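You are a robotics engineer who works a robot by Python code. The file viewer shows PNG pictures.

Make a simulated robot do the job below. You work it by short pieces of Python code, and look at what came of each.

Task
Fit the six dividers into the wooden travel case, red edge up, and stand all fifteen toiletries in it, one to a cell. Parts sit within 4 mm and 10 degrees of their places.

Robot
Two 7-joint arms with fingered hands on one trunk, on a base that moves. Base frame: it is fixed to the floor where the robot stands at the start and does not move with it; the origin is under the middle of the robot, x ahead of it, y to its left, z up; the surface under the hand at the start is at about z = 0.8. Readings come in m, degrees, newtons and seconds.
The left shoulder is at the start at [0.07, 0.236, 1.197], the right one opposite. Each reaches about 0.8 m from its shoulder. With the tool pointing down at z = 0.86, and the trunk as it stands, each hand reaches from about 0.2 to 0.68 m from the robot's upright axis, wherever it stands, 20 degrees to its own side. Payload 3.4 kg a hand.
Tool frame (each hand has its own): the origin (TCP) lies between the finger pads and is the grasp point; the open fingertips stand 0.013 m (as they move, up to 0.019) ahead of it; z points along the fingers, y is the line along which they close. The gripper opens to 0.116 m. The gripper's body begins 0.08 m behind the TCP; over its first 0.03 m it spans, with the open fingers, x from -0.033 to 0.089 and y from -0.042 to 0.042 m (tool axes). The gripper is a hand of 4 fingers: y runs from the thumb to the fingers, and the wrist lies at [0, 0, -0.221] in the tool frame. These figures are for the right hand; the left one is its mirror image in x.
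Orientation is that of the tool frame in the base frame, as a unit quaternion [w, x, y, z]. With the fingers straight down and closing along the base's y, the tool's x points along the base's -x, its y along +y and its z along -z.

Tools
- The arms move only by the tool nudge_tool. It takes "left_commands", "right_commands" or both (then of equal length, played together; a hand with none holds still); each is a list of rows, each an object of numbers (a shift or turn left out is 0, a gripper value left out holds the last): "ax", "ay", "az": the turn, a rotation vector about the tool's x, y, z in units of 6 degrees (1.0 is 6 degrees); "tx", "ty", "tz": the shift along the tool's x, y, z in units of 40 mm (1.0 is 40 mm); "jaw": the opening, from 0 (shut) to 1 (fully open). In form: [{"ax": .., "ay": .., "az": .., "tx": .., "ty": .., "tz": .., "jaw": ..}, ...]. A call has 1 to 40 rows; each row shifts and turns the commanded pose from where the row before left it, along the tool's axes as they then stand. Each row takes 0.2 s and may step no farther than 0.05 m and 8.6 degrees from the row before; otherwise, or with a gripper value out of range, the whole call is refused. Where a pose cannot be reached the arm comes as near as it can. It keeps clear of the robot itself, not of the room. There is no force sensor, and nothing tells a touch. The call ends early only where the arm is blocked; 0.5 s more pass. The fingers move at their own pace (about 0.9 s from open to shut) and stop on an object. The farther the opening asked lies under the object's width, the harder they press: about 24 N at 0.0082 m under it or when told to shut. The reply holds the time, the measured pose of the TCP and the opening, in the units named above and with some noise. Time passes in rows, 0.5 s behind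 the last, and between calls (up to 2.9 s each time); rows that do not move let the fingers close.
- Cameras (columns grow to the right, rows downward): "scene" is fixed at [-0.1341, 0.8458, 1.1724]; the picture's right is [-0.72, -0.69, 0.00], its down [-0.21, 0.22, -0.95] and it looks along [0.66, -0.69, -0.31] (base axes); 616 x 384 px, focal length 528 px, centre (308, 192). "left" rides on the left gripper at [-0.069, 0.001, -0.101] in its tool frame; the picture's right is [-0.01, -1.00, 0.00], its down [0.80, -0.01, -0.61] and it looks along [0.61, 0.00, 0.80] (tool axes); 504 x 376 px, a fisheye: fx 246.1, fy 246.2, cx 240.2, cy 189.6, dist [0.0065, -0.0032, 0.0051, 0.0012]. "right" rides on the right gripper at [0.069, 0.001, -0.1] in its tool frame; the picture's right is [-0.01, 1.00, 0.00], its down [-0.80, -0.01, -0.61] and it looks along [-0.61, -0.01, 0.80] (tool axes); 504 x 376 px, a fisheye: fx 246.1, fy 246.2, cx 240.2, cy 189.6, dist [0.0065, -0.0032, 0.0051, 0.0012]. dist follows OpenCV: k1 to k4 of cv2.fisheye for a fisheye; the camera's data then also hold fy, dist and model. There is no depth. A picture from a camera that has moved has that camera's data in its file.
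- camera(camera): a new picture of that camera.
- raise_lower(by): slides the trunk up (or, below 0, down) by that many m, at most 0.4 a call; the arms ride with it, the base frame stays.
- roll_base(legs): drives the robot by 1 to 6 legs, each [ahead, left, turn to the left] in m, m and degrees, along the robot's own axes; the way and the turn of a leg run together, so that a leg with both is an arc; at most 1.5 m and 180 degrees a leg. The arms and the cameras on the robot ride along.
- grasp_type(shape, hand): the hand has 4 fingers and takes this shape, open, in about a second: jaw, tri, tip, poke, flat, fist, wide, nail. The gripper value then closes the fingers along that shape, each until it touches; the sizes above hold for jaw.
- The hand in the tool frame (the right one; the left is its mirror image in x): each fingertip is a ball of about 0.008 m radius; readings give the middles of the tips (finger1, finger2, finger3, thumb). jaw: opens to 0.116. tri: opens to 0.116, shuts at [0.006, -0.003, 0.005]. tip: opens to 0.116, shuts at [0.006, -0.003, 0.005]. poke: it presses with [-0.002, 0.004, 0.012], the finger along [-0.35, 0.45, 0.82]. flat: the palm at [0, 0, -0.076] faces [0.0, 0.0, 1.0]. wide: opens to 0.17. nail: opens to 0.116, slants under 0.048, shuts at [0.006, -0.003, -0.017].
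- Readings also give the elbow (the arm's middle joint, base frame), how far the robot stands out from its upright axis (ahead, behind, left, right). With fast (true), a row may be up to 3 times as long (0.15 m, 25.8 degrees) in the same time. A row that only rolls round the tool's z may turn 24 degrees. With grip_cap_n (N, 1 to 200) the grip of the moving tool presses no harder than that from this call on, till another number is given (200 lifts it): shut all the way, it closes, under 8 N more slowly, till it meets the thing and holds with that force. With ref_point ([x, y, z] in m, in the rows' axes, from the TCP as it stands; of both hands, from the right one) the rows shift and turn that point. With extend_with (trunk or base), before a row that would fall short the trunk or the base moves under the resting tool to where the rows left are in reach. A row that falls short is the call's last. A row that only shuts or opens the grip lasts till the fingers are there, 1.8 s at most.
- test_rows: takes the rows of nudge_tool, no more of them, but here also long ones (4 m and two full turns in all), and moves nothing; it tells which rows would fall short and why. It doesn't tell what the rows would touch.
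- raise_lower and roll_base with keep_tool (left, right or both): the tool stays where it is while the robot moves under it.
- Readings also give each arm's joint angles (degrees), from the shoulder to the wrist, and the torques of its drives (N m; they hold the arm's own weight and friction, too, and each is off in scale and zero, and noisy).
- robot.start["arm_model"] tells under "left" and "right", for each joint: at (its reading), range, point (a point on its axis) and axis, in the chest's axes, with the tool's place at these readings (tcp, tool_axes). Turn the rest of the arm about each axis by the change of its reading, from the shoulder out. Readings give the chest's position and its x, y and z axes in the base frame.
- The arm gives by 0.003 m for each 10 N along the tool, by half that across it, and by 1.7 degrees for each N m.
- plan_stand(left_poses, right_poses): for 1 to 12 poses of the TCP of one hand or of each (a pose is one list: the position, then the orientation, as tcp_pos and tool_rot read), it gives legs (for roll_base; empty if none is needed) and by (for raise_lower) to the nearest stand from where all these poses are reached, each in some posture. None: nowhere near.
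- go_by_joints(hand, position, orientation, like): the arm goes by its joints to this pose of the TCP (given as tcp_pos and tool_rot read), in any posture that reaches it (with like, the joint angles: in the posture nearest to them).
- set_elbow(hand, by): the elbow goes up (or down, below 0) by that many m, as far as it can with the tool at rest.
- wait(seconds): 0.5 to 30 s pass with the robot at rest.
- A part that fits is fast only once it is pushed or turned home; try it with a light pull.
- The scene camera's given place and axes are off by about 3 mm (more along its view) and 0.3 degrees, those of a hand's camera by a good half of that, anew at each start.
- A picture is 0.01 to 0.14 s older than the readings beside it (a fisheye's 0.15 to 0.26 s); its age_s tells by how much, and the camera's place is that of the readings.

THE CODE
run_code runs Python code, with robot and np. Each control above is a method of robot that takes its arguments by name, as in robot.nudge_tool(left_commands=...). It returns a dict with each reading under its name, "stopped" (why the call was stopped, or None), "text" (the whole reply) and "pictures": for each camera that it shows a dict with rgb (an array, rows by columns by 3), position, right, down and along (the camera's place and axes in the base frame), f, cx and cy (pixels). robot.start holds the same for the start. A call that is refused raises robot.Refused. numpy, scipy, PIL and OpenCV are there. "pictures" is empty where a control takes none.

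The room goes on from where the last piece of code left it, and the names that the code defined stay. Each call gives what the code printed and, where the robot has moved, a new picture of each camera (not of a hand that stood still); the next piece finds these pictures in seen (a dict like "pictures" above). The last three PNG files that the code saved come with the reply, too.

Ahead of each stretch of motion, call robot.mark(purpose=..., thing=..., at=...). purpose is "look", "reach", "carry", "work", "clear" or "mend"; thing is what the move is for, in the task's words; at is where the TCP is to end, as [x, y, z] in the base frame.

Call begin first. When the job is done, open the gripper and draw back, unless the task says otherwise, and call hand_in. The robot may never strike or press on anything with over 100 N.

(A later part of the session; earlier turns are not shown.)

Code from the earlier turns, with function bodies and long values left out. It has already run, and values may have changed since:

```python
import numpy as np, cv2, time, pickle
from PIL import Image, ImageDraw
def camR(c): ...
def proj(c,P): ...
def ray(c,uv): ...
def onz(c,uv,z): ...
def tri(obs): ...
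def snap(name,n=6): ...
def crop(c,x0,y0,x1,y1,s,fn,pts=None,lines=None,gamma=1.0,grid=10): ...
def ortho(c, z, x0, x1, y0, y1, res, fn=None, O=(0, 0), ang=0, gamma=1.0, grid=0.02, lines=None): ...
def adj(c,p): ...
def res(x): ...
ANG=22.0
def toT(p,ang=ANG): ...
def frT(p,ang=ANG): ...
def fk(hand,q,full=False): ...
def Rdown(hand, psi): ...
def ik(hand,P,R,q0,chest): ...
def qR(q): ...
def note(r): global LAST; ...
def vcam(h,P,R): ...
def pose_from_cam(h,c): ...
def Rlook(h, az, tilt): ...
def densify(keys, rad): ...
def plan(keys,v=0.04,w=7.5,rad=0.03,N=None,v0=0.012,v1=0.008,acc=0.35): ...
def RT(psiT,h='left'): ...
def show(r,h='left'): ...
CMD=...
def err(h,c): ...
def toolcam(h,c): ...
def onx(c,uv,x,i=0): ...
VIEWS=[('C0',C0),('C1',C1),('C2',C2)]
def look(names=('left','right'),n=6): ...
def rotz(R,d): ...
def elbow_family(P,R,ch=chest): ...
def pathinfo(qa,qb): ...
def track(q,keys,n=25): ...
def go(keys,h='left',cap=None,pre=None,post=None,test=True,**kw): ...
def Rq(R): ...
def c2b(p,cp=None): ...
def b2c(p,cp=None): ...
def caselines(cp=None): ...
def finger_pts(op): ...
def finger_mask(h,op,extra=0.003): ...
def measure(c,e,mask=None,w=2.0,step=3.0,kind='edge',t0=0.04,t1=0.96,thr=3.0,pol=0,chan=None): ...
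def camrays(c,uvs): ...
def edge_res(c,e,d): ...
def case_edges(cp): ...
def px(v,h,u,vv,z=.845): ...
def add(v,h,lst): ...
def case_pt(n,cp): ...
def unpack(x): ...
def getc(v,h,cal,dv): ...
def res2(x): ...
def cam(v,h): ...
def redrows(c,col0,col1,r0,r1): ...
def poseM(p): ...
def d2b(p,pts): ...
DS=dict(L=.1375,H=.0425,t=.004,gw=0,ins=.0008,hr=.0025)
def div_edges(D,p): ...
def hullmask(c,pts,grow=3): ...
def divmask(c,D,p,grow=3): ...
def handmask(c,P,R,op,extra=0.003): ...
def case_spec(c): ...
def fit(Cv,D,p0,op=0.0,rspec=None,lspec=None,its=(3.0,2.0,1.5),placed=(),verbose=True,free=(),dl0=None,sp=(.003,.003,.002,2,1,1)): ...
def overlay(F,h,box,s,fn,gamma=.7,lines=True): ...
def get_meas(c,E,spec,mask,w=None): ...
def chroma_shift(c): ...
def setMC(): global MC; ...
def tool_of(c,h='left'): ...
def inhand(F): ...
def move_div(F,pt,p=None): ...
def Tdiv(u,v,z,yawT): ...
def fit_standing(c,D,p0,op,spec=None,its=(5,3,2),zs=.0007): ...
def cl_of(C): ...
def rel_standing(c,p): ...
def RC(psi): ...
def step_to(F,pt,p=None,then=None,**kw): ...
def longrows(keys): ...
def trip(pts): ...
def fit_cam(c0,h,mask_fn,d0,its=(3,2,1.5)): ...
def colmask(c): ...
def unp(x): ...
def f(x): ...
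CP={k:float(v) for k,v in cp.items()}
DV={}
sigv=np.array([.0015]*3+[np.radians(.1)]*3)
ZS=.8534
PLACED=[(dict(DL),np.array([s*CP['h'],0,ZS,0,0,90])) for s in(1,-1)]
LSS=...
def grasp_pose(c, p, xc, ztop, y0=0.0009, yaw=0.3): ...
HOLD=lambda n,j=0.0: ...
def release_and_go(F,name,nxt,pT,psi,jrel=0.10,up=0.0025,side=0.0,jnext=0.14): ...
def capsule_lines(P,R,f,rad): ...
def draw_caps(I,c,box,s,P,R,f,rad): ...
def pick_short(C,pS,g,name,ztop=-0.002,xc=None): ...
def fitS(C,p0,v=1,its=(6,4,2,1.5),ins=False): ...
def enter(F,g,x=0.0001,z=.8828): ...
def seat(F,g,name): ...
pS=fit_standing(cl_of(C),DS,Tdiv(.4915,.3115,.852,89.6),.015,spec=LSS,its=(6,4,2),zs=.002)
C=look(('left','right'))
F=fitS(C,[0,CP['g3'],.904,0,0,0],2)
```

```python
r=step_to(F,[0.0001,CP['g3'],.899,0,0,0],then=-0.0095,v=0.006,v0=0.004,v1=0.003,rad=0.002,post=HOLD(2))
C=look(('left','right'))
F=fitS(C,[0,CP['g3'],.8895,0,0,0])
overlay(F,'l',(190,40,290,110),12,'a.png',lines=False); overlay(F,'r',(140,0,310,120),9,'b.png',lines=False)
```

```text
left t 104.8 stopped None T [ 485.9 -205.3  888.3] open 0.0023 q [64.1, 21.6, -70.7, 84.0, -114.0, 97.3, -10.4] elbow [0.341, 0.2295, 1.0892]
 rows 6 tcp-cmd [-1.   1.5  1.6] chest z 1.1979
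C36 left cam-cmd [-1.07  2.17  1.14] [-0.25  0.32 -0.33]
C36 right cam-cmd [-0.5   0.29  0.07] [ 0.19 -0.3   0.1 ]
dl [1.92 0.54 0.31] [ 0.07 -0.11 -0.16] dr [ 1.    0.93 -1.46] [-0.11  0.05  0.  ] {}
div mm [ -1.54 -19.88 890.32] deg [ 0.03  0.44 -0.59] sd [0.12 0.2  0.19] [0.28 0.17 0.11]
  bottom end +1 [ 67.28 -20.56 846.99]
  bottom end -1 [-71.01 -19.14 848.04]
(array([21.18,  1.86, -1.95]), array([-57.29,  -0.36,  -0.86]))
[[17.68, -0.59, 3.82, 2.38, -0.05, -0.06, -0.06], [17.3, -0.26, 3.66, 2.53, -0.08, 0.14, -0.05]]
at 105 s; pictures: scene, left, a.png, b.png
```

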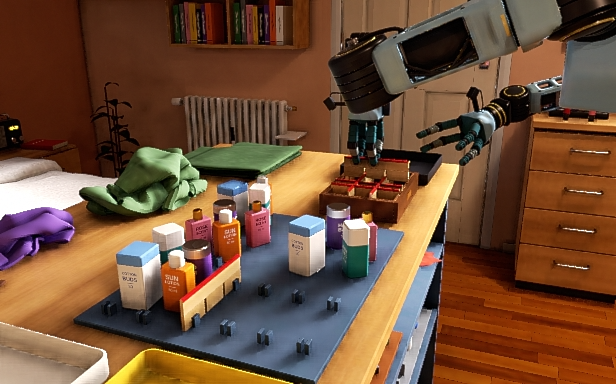

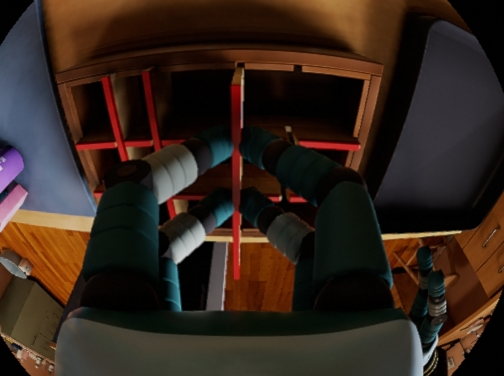

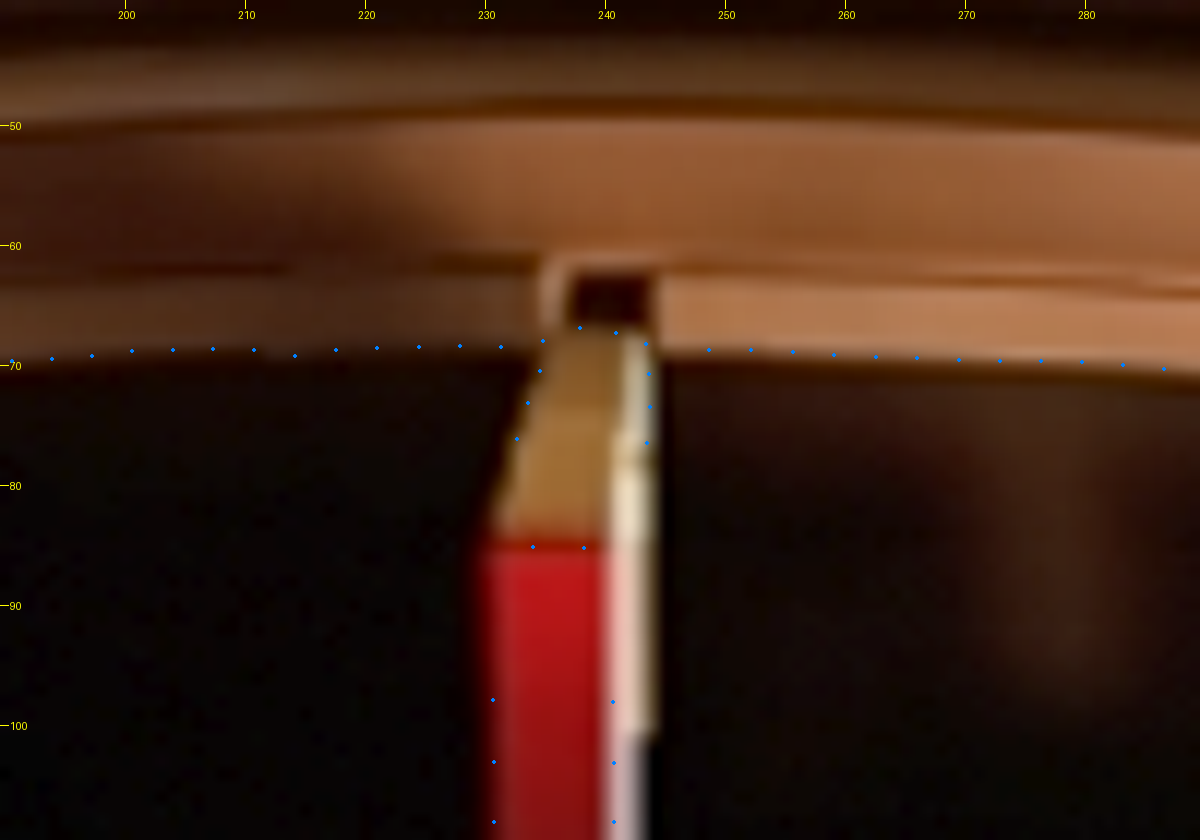

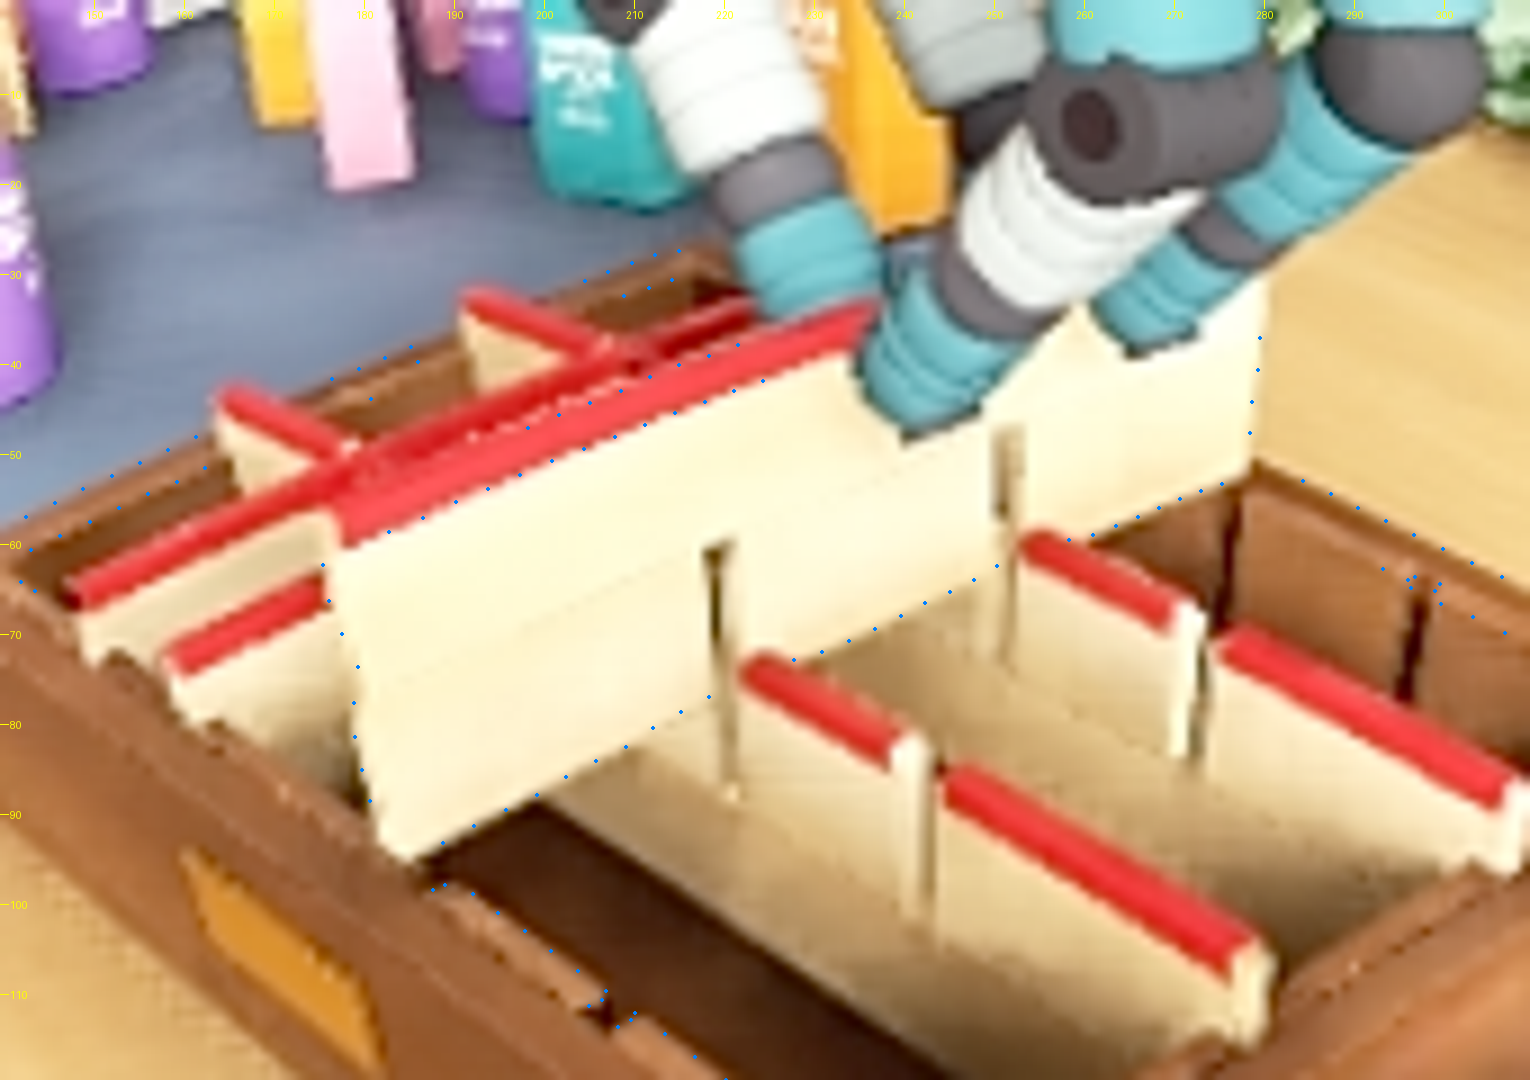

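```python
import inspect
r=enter(F,CP['g3'],x=-0.0002)
C=look(('left','right'))
F=fitS(C,[0,CP['g3'],.8835,0,0,0])
overlay(F,'r',(120,0,350,170),4,'r.png')
overlay(F,'l',(100,60,400,330),3,'l.png')
```

```text
left t 106.3 stopped None T [ 487.4 -204.6  880. ] open 0.0023 q [63.6, 21.4, -71.3, 83.5, -114.9, 96.4, -10.1] elbow [0.3442, 0.2274, 1.0893]
 rows 7 tcp-cmd [ 0.6  2.  -0.5] chest z 1.1979
C37 left cam-cmd [-0.51  2.43 -0.15] [ 0.22 -0.01 -0.09]
C37 right cam-cmd [-0.57  0.13  0.08] [ 0.21 -0.3   0.1 ]
dl [ 1.76 -0.69 -0.04] [-0.06  0.04 -0.03] dr [ 0.9   0.99 -0.39] [-0.01  0.05  0.  ] {}
div mm [ -0.09 -19.9  882.79] deg [-0.7   0.19 -0.03] sd [0.13 0.16 0.21] [0.39 0.19 0.11]
  bottom end +1 [ 68.92 -20.46 839.77]
  bottom end -1 [-69.38 -20.38 840.23]
(array([21.09,  1.84, -2.45]), array([-57.29,  -0.36,  -0.72]))
[[17.3, -0.26, 3.66, 2.53, -0.08, 0.14, -0.05], [16.84, 0.15, 3.31, 2.33, -0.11, 0.39, 0.01]]
at 106 s; pictures: scene, left, r.png, l.png
```

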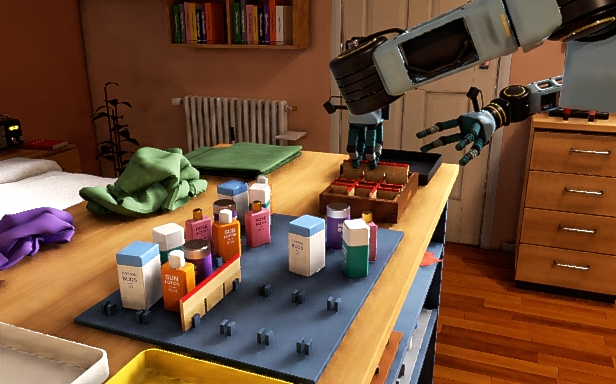

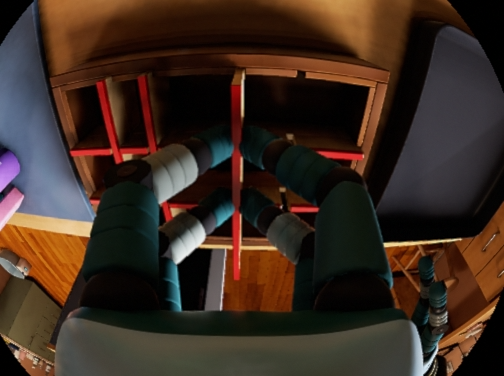

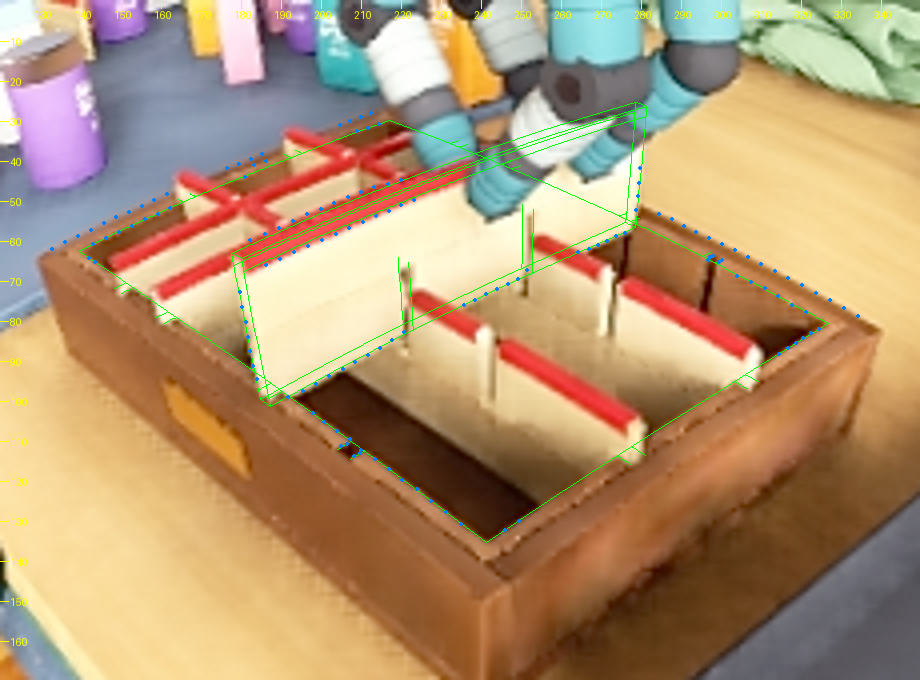

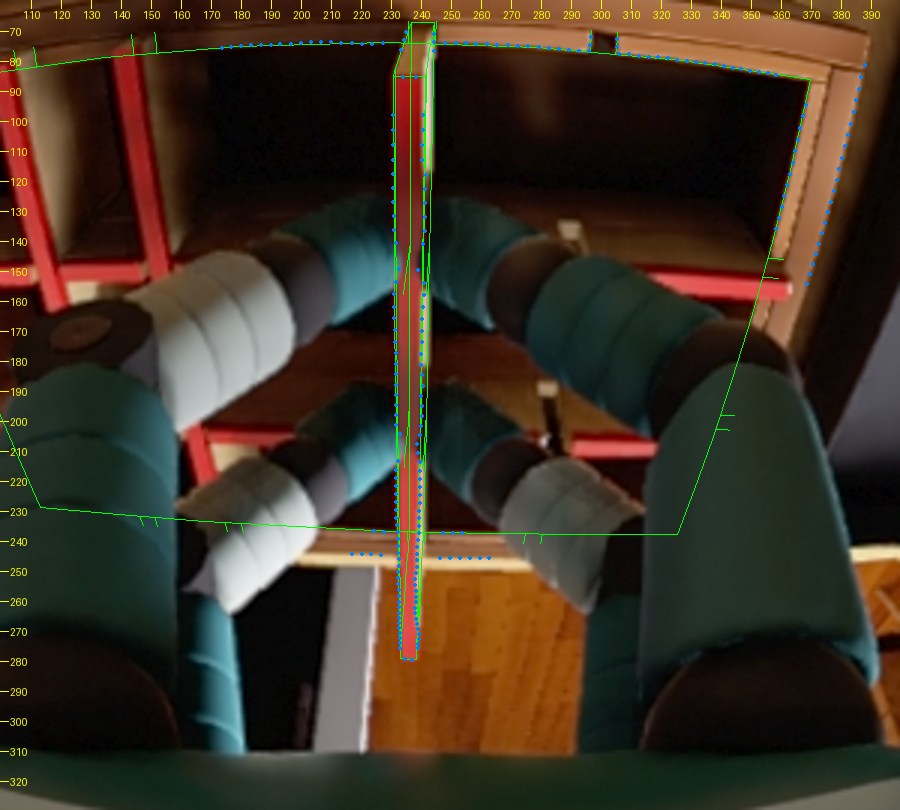

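```python
r=seat(F,CP['g3'],'third short divider')
C=look(('left','right'))
F=fitS(C,[0,CP['g3'],.8535,0,0,0],ins=True,its=(4,3,2,1.5))
overlay(F,'r',(120,0,350,170),4,'r.png')
overlay(F,'l',(100,60,400,330),3,'l.png')
```

```text
left t 107.9 stopped None T [ 488.3 -205.5  852.1] open 0.0024 q [61.9, 20.2, -73.3, 80.2, -116.8, 93.3, -10.7] elbow [0.3401, 0.2252, 1.0793]
 rows 7 tcp-cmd [1.3 1.  2.5] chest z 1.1986
C38 left cam-cmd [0.79 0.31 1.57] [-0.42 -0.18  0.34]
C38 right cam-cmd [-2.01 -0.09 -0.71] [ 0.33 -0.42  0.05]
dl [ 0.15  0.59 -0.39] [-0.02 -0.08 -0.13] dr [ 1.41 -0.54 -0.17] [-0.1   0.02  0.03] {}
div mm [ -0.04 -20.25 853.  ] deg [-0.    0.89  0.05] sd [0.25 0.12 0.53] [0.3  0.41 0.1 ]
  bottom end +1 [ 68.43 -20.19 809.13]
  bottom end -1 [-69.85 -20.31 811.29]
(array([21.74,  1.85, -0.85]), array([-57.29,  -0.74,   0.31]))
[[16.84, 0.15, 3.31, 2.33, -0.11, 0.39, 0.01], [14.72, -0.59, 2.34, 1.22, -0.3, 0.02, -0.01]]
at 108 s; pictures: scene, left, r.png, l.png
```

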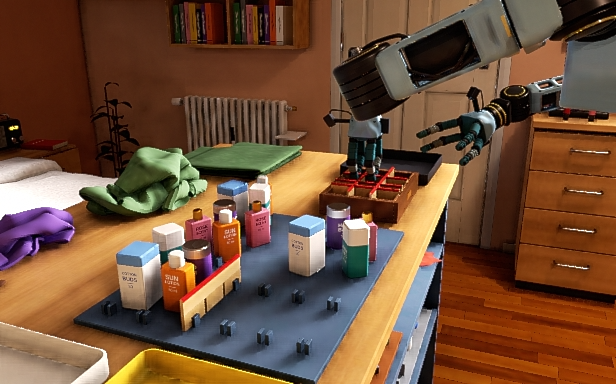

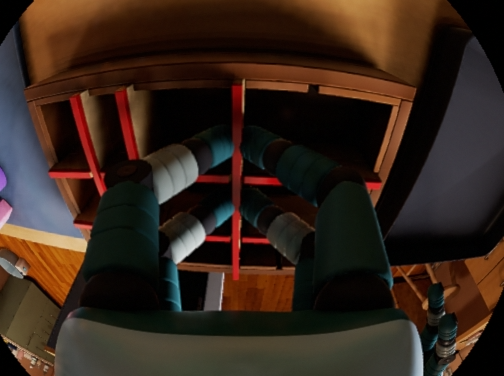

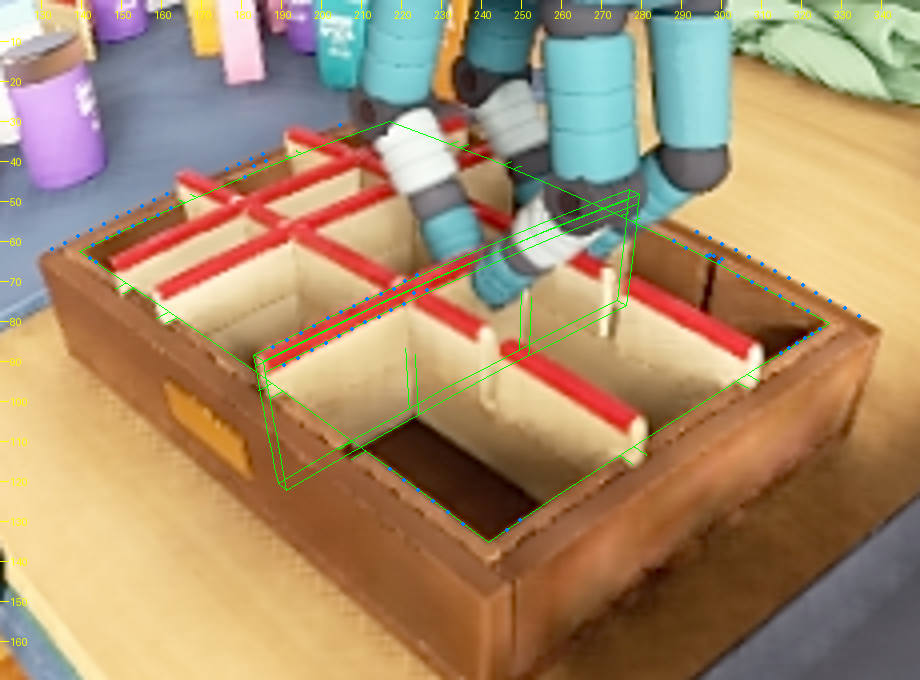

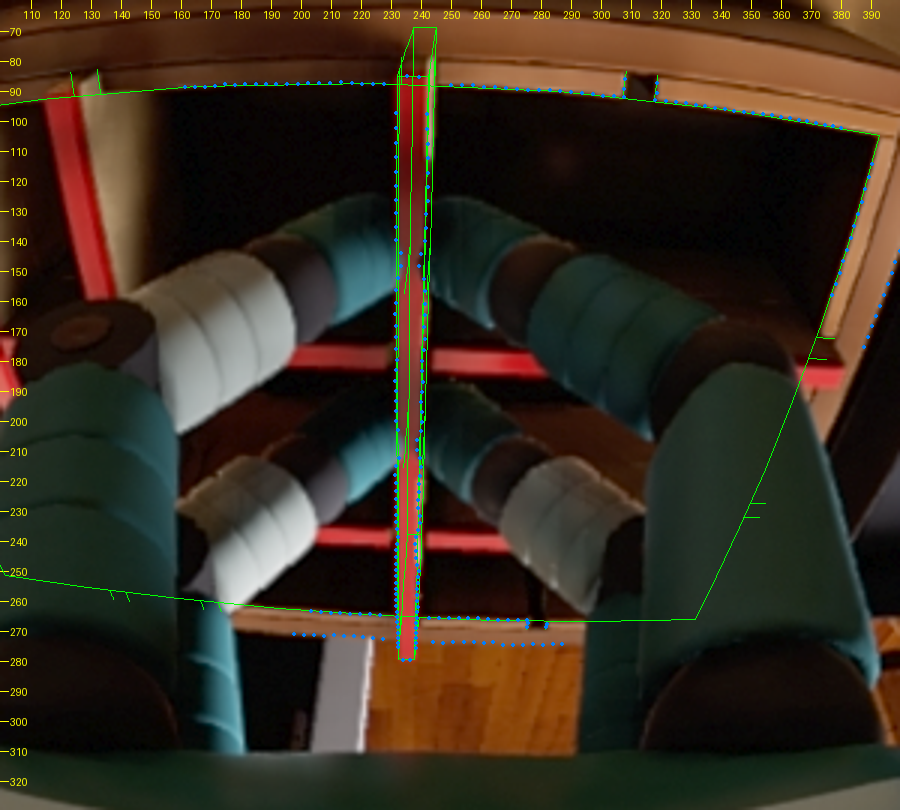

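```python
PLACED.append((dict(DS),np.array([0,CP['g3'],ZS,0,0,0])))
for i,(n,V) in enumerate(VIEWS):
    if 'left' in V:
        P,R=tool_of(V['left']); print(i,n,list(V.keys()),(toT(P)*1e3).round(0), round(np.degrees(np.arctan2(-R[1,0],-R[0,0]))-ANG))
```

```text
0 C0 ['scene', 'left', 'right'] [ 454.  249. 1106.] -22
1 C1 ['scene', 'left', 'right'] [ 454.  163. 1108.] -22
2 C2 ['scene', 'left', 'right'] [536. -17. 934.] -1
3 C3 ['left', 'right', 'scene'] [484. -13. 846.] -1
4 C4 ['left', 'right', 'scene'] [484. -15. 845.] -1
5 C5 ['left', 'right', 'scene'] [ 485. -117.  909.] 48
6 C6 ['left', 'right', 'scene'] [ 423.   22. 1004.] 65
7 C7 ['left', 'right', 'scene'] [408.  99. 979.] 70
8 C8 ['left', 'right', 'scene'] [ 486. -212.  893.] 89
9 C9 ['left', 'right'] [ 489. -207.  881.] 91
10 C10 ['left', 'right'] [ 489. -208.  876.] 91
11 C11 ['left', 'right'] [ 489. -206.  847.] 91
12 C12 ['left', 'right', 'scene'] [536. 214. 931.] 0
13 C13 ['left'] [538. 218. 846.] 1
14 C14 ['left'] [538. 217. 845.] 1
15 C15 ['left', 'right'] [ 443. -212.  886.] -89
16 C16 ['left', 'right'] [ 443. -211.  882.] -89
17 C17 ['left', 'right'] [ 443. -213.  873.] -90
18 C18 ['left', 'right'] [ 444. -212.  845.] -90
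19 C19 ['left', 'right', 'scene'] [392. 332. 882.] 90
20 C20 ['left'] [394. 332. 848.] 90
21 C21 ['left', 'right'] [ 482. -124.  900.] 0
22 C22 ['left', 'right'] [ 488. -126.  885.] 2
23 C23 ['left', 'right'] [ 486. -124.  881.] 2
24 C24 ['left', 'right'] [ 486. -124.  878.] 2
25 C25 ['left', 'right'] [ 486. -126.  883.] 2
26 C26 ['left', 'right'] [ 486. -125.  882.] 2
27 C27 ['left', 'right'] [ 485. -125.  880.] 2
28 C28 ['left', 'right'] [ 487. -124.  849.] 2
29 C29 ['left', 'right'] [441. 334. 876.] 90
30 C30 ['left', 'right'] [ 486. -154.  904.] 1
31 C31 ['left', 'right'] [ 486. -153.  888.] 0
32 C32 ['left', 'right'] [ 486. -152.  880.] 0
33 C33 ['left', 'right'] [ 485. -153.  853.] 0
34 C34 ['left', 'right'] [490. 332. 873.] 90
35 C35 ['left', 'right'] [ 490. -206.  902.] 1
36 C36 ['left', 'right'] [ 484. -204.  888.] 1
37 C37 ['left', 'right'] [ 485. -203.  880.] 1
38 C38 ['left', 'right'] [ 486. -205.  851.] 2
at 108 s; pictures: none, as the robot has not moved
```

```python
c=VIEWS[34][1]['left']
crop(c,0,0,504,376,2,'a.png',gamma=0.7,grid=20)
c=VIEWS[12][1]['left']
crop(c,0,0,504,376,2,'b.png',gamma=0.7,grid=20)
s=snap('scene',8)
crop(s,100,165,400,375,4,'c.png',gamma=0.8,grid=20)
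```

```text
at 108 s; pictures: a.png, b.png, c.png
```

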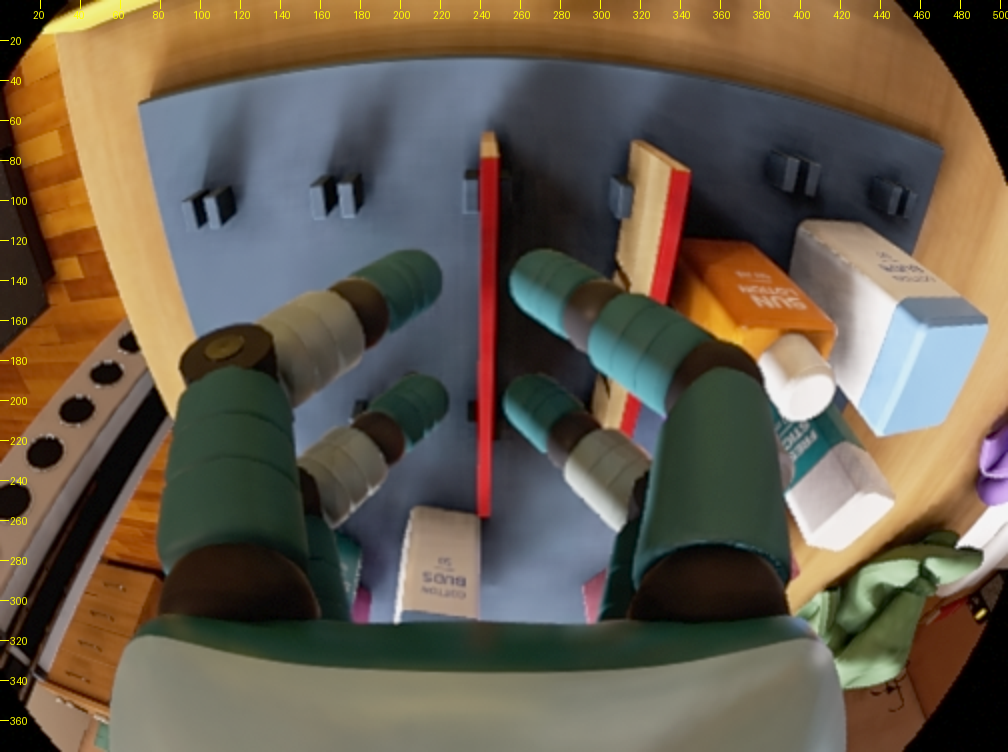

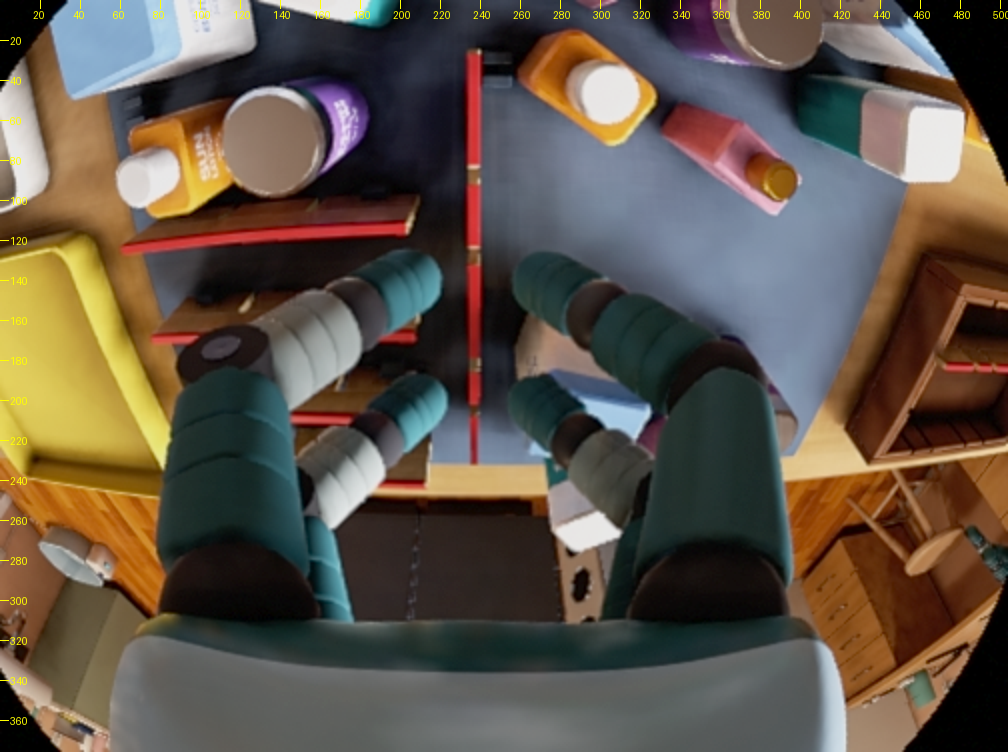

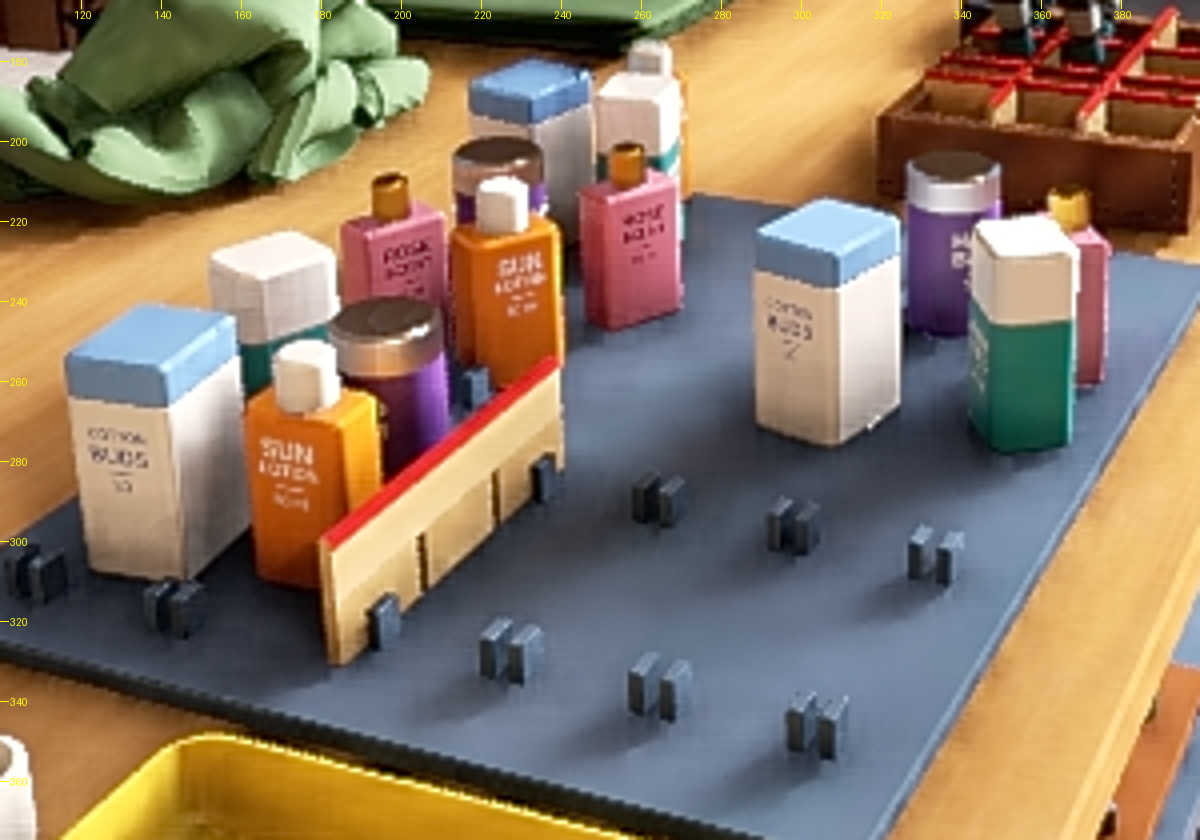

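```python
print(DV.keys(), sigv, LSS)
for i,n in enumerate(['C2','C7','C6']):
    crop(cam(n,'left'),0,0,504,376,2,'abc'[i]+'.png',gamma=0.75,grid=20)
```

```text
dict_keys([]) [0.0015 0.0015 0.0015 0.0017 0.0017 0.0017] [('topp', {'chan': (1, -1.3, 0.3), 'pol': -8, 'thr': 8}, 1), ('topm', {'chan': (1, -1.3, 0.3), 'pol': -8, 'thr': 8}, 1), ('eP', {'chan': (1, -1.3, 0.3), 'pol': -8, 'thr': 8, 't0': 0.3, 't1': 0.7, 'step': 1.5}, 1.5), ('eM', {'chan': (1, -1.3, 0.3), 'pol': -8, 'thr': 8, 't0': 0.3, 't1': 0.7, 'step': 1.5}, 1.5)]
at 108 s; pictures: a.png, b.png, c.png
```

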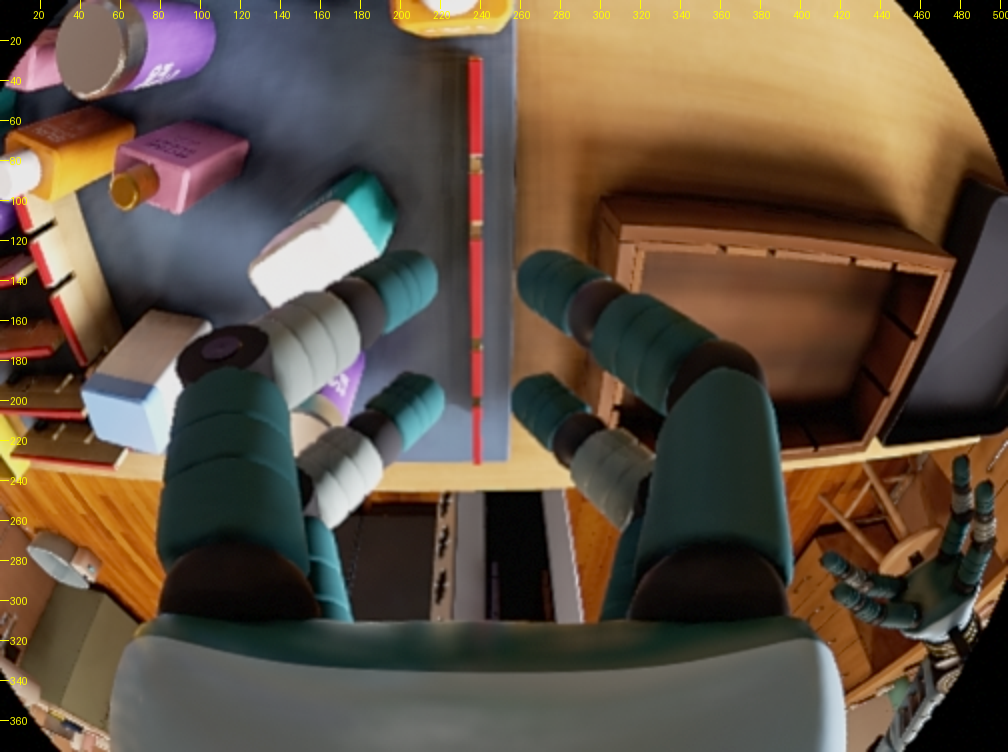

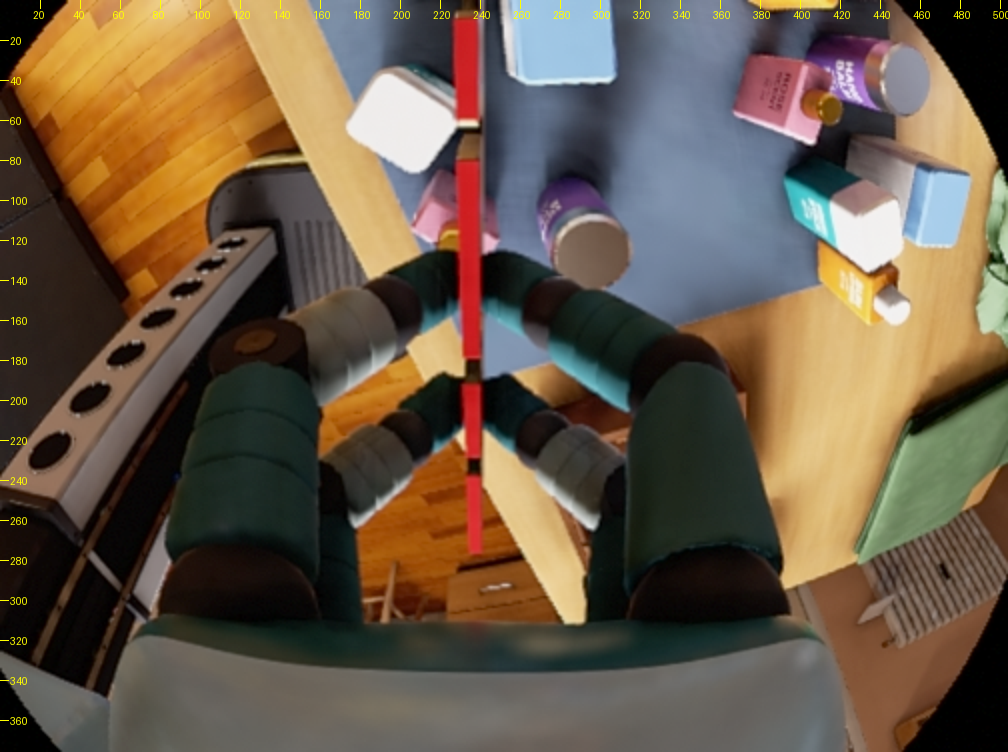

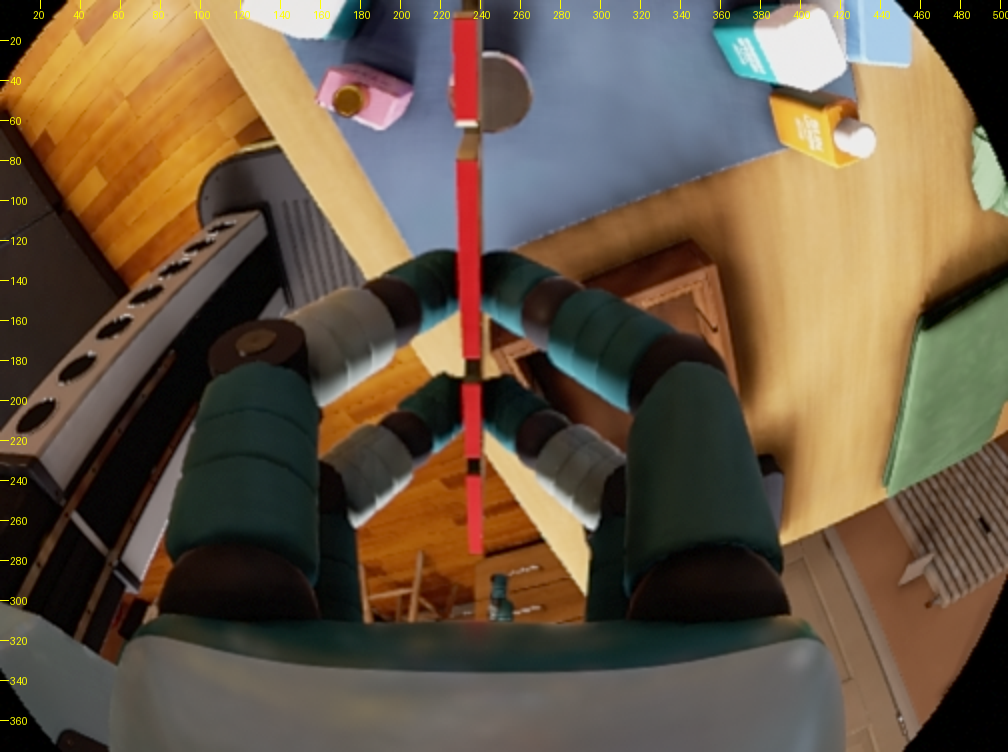

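```python
ortho(cam('C1','left'),0.886,0.36,0.70,-0.06,0.40,0.0004,'a.png',ang=ANG,gamma=0.8)
ortho(cam('C0','left'),0.886,0.36,0.70,-0.06,0.40,0.0004,'b.png',ang=ANG,gamma=0.8)
ortho(cam('C12','left'),0.874,0.36,0.70,-0.06,0.40,0.0004,'c.png',ang=ANG,gamma=0.8)
```

```text
at 108 s; pictures: a.png, b.png, c.png
```

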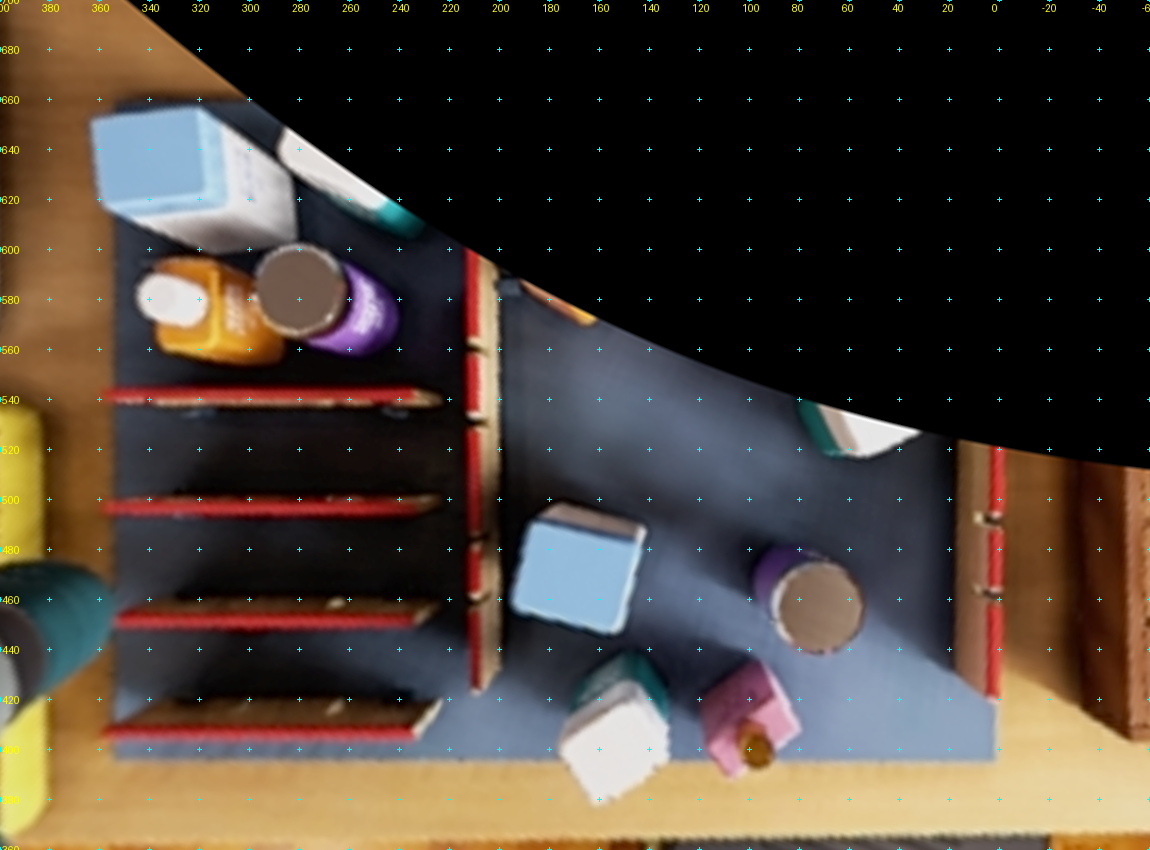

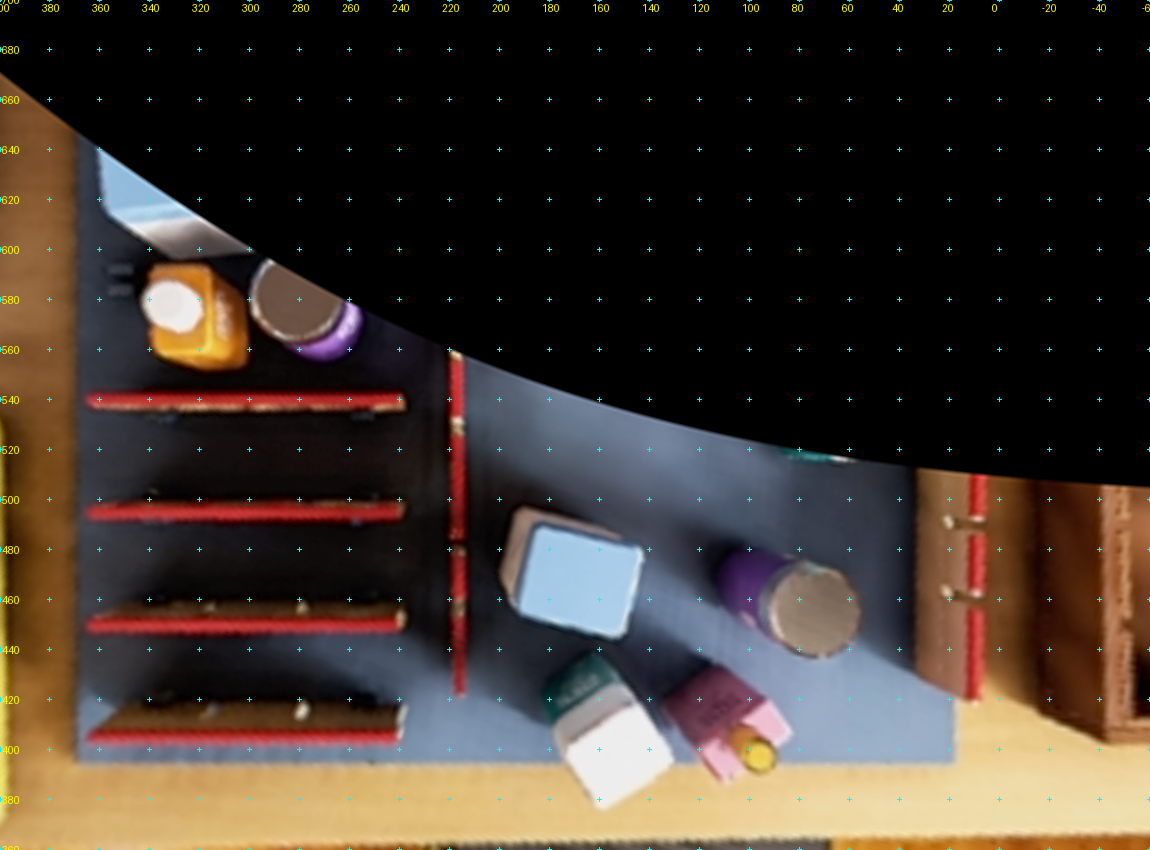

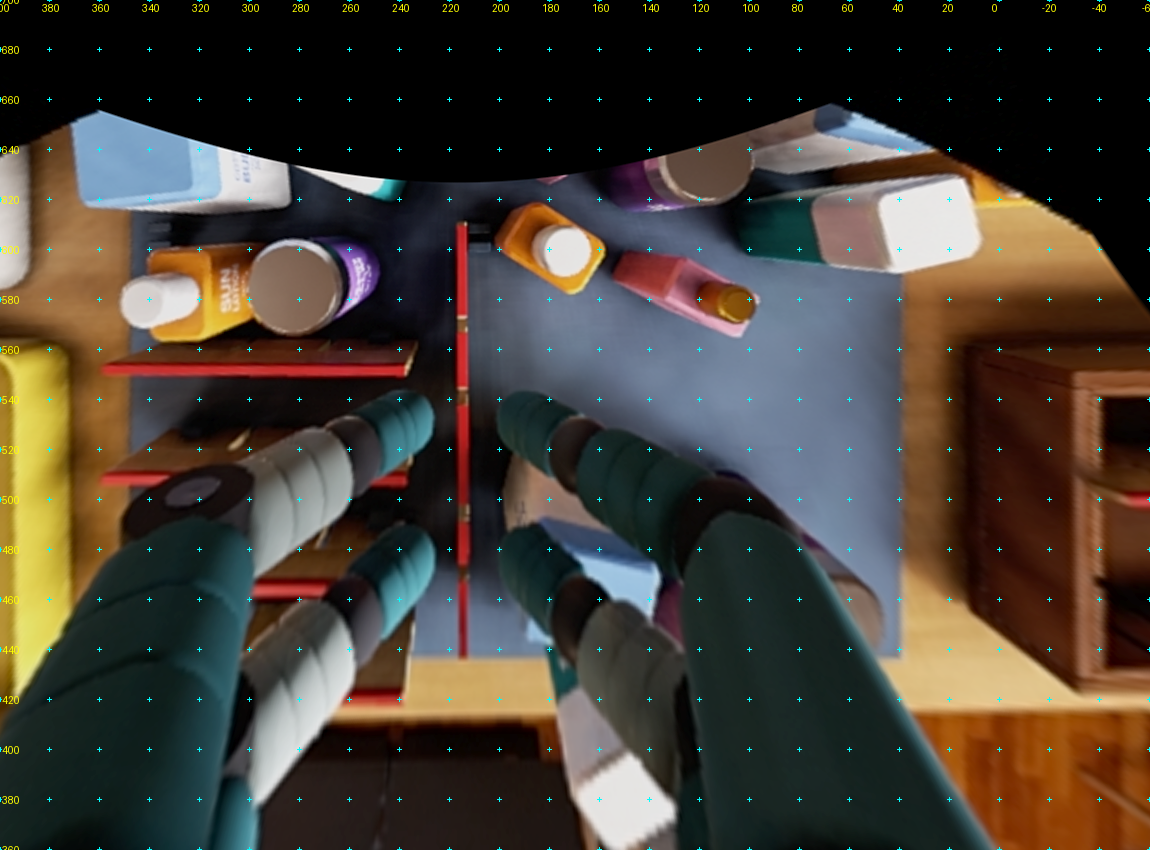

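```python
ims=[]
for n in ['C0','C2','C3','C4','C5','C6','C12']:
    ims.append(crop(cam(n,'scene'),170,140,390,300,2,'a.png',gamma=0.8,grid=20))
ims.append(crop(s,170,140,390,300,2,'a.png',gamma=0.8,grid=20))
W=Image.new('RGB',(440*3,320*3))
for i,I in enumerate(ims): W.paste(I,(440*(i%3),320*(i//3)))
W.save('a.png')
print(toT(onz(cam('C2','left'),(150,133),.887))*1000, toT(onz(cam('C12','left'),(463,70),.887))*1000, toT(onz(cam('C7','left'),(437,117),.887))*1000)
crop(cam('C3','left'),0,0,504,376,2,'b.png',gamma=0.75,grid=20)
crop(cam('C5','left'),0,0,504,376,2,'c.png',gamma=0.75,grid=20)
```

```text
[543.9939  43.2406 887.    ] [610.2684  49.0964 887.    ] [601.7061  46.8826 887.    ]
at 108 s; pictures: a.png, b.png, c.png
```

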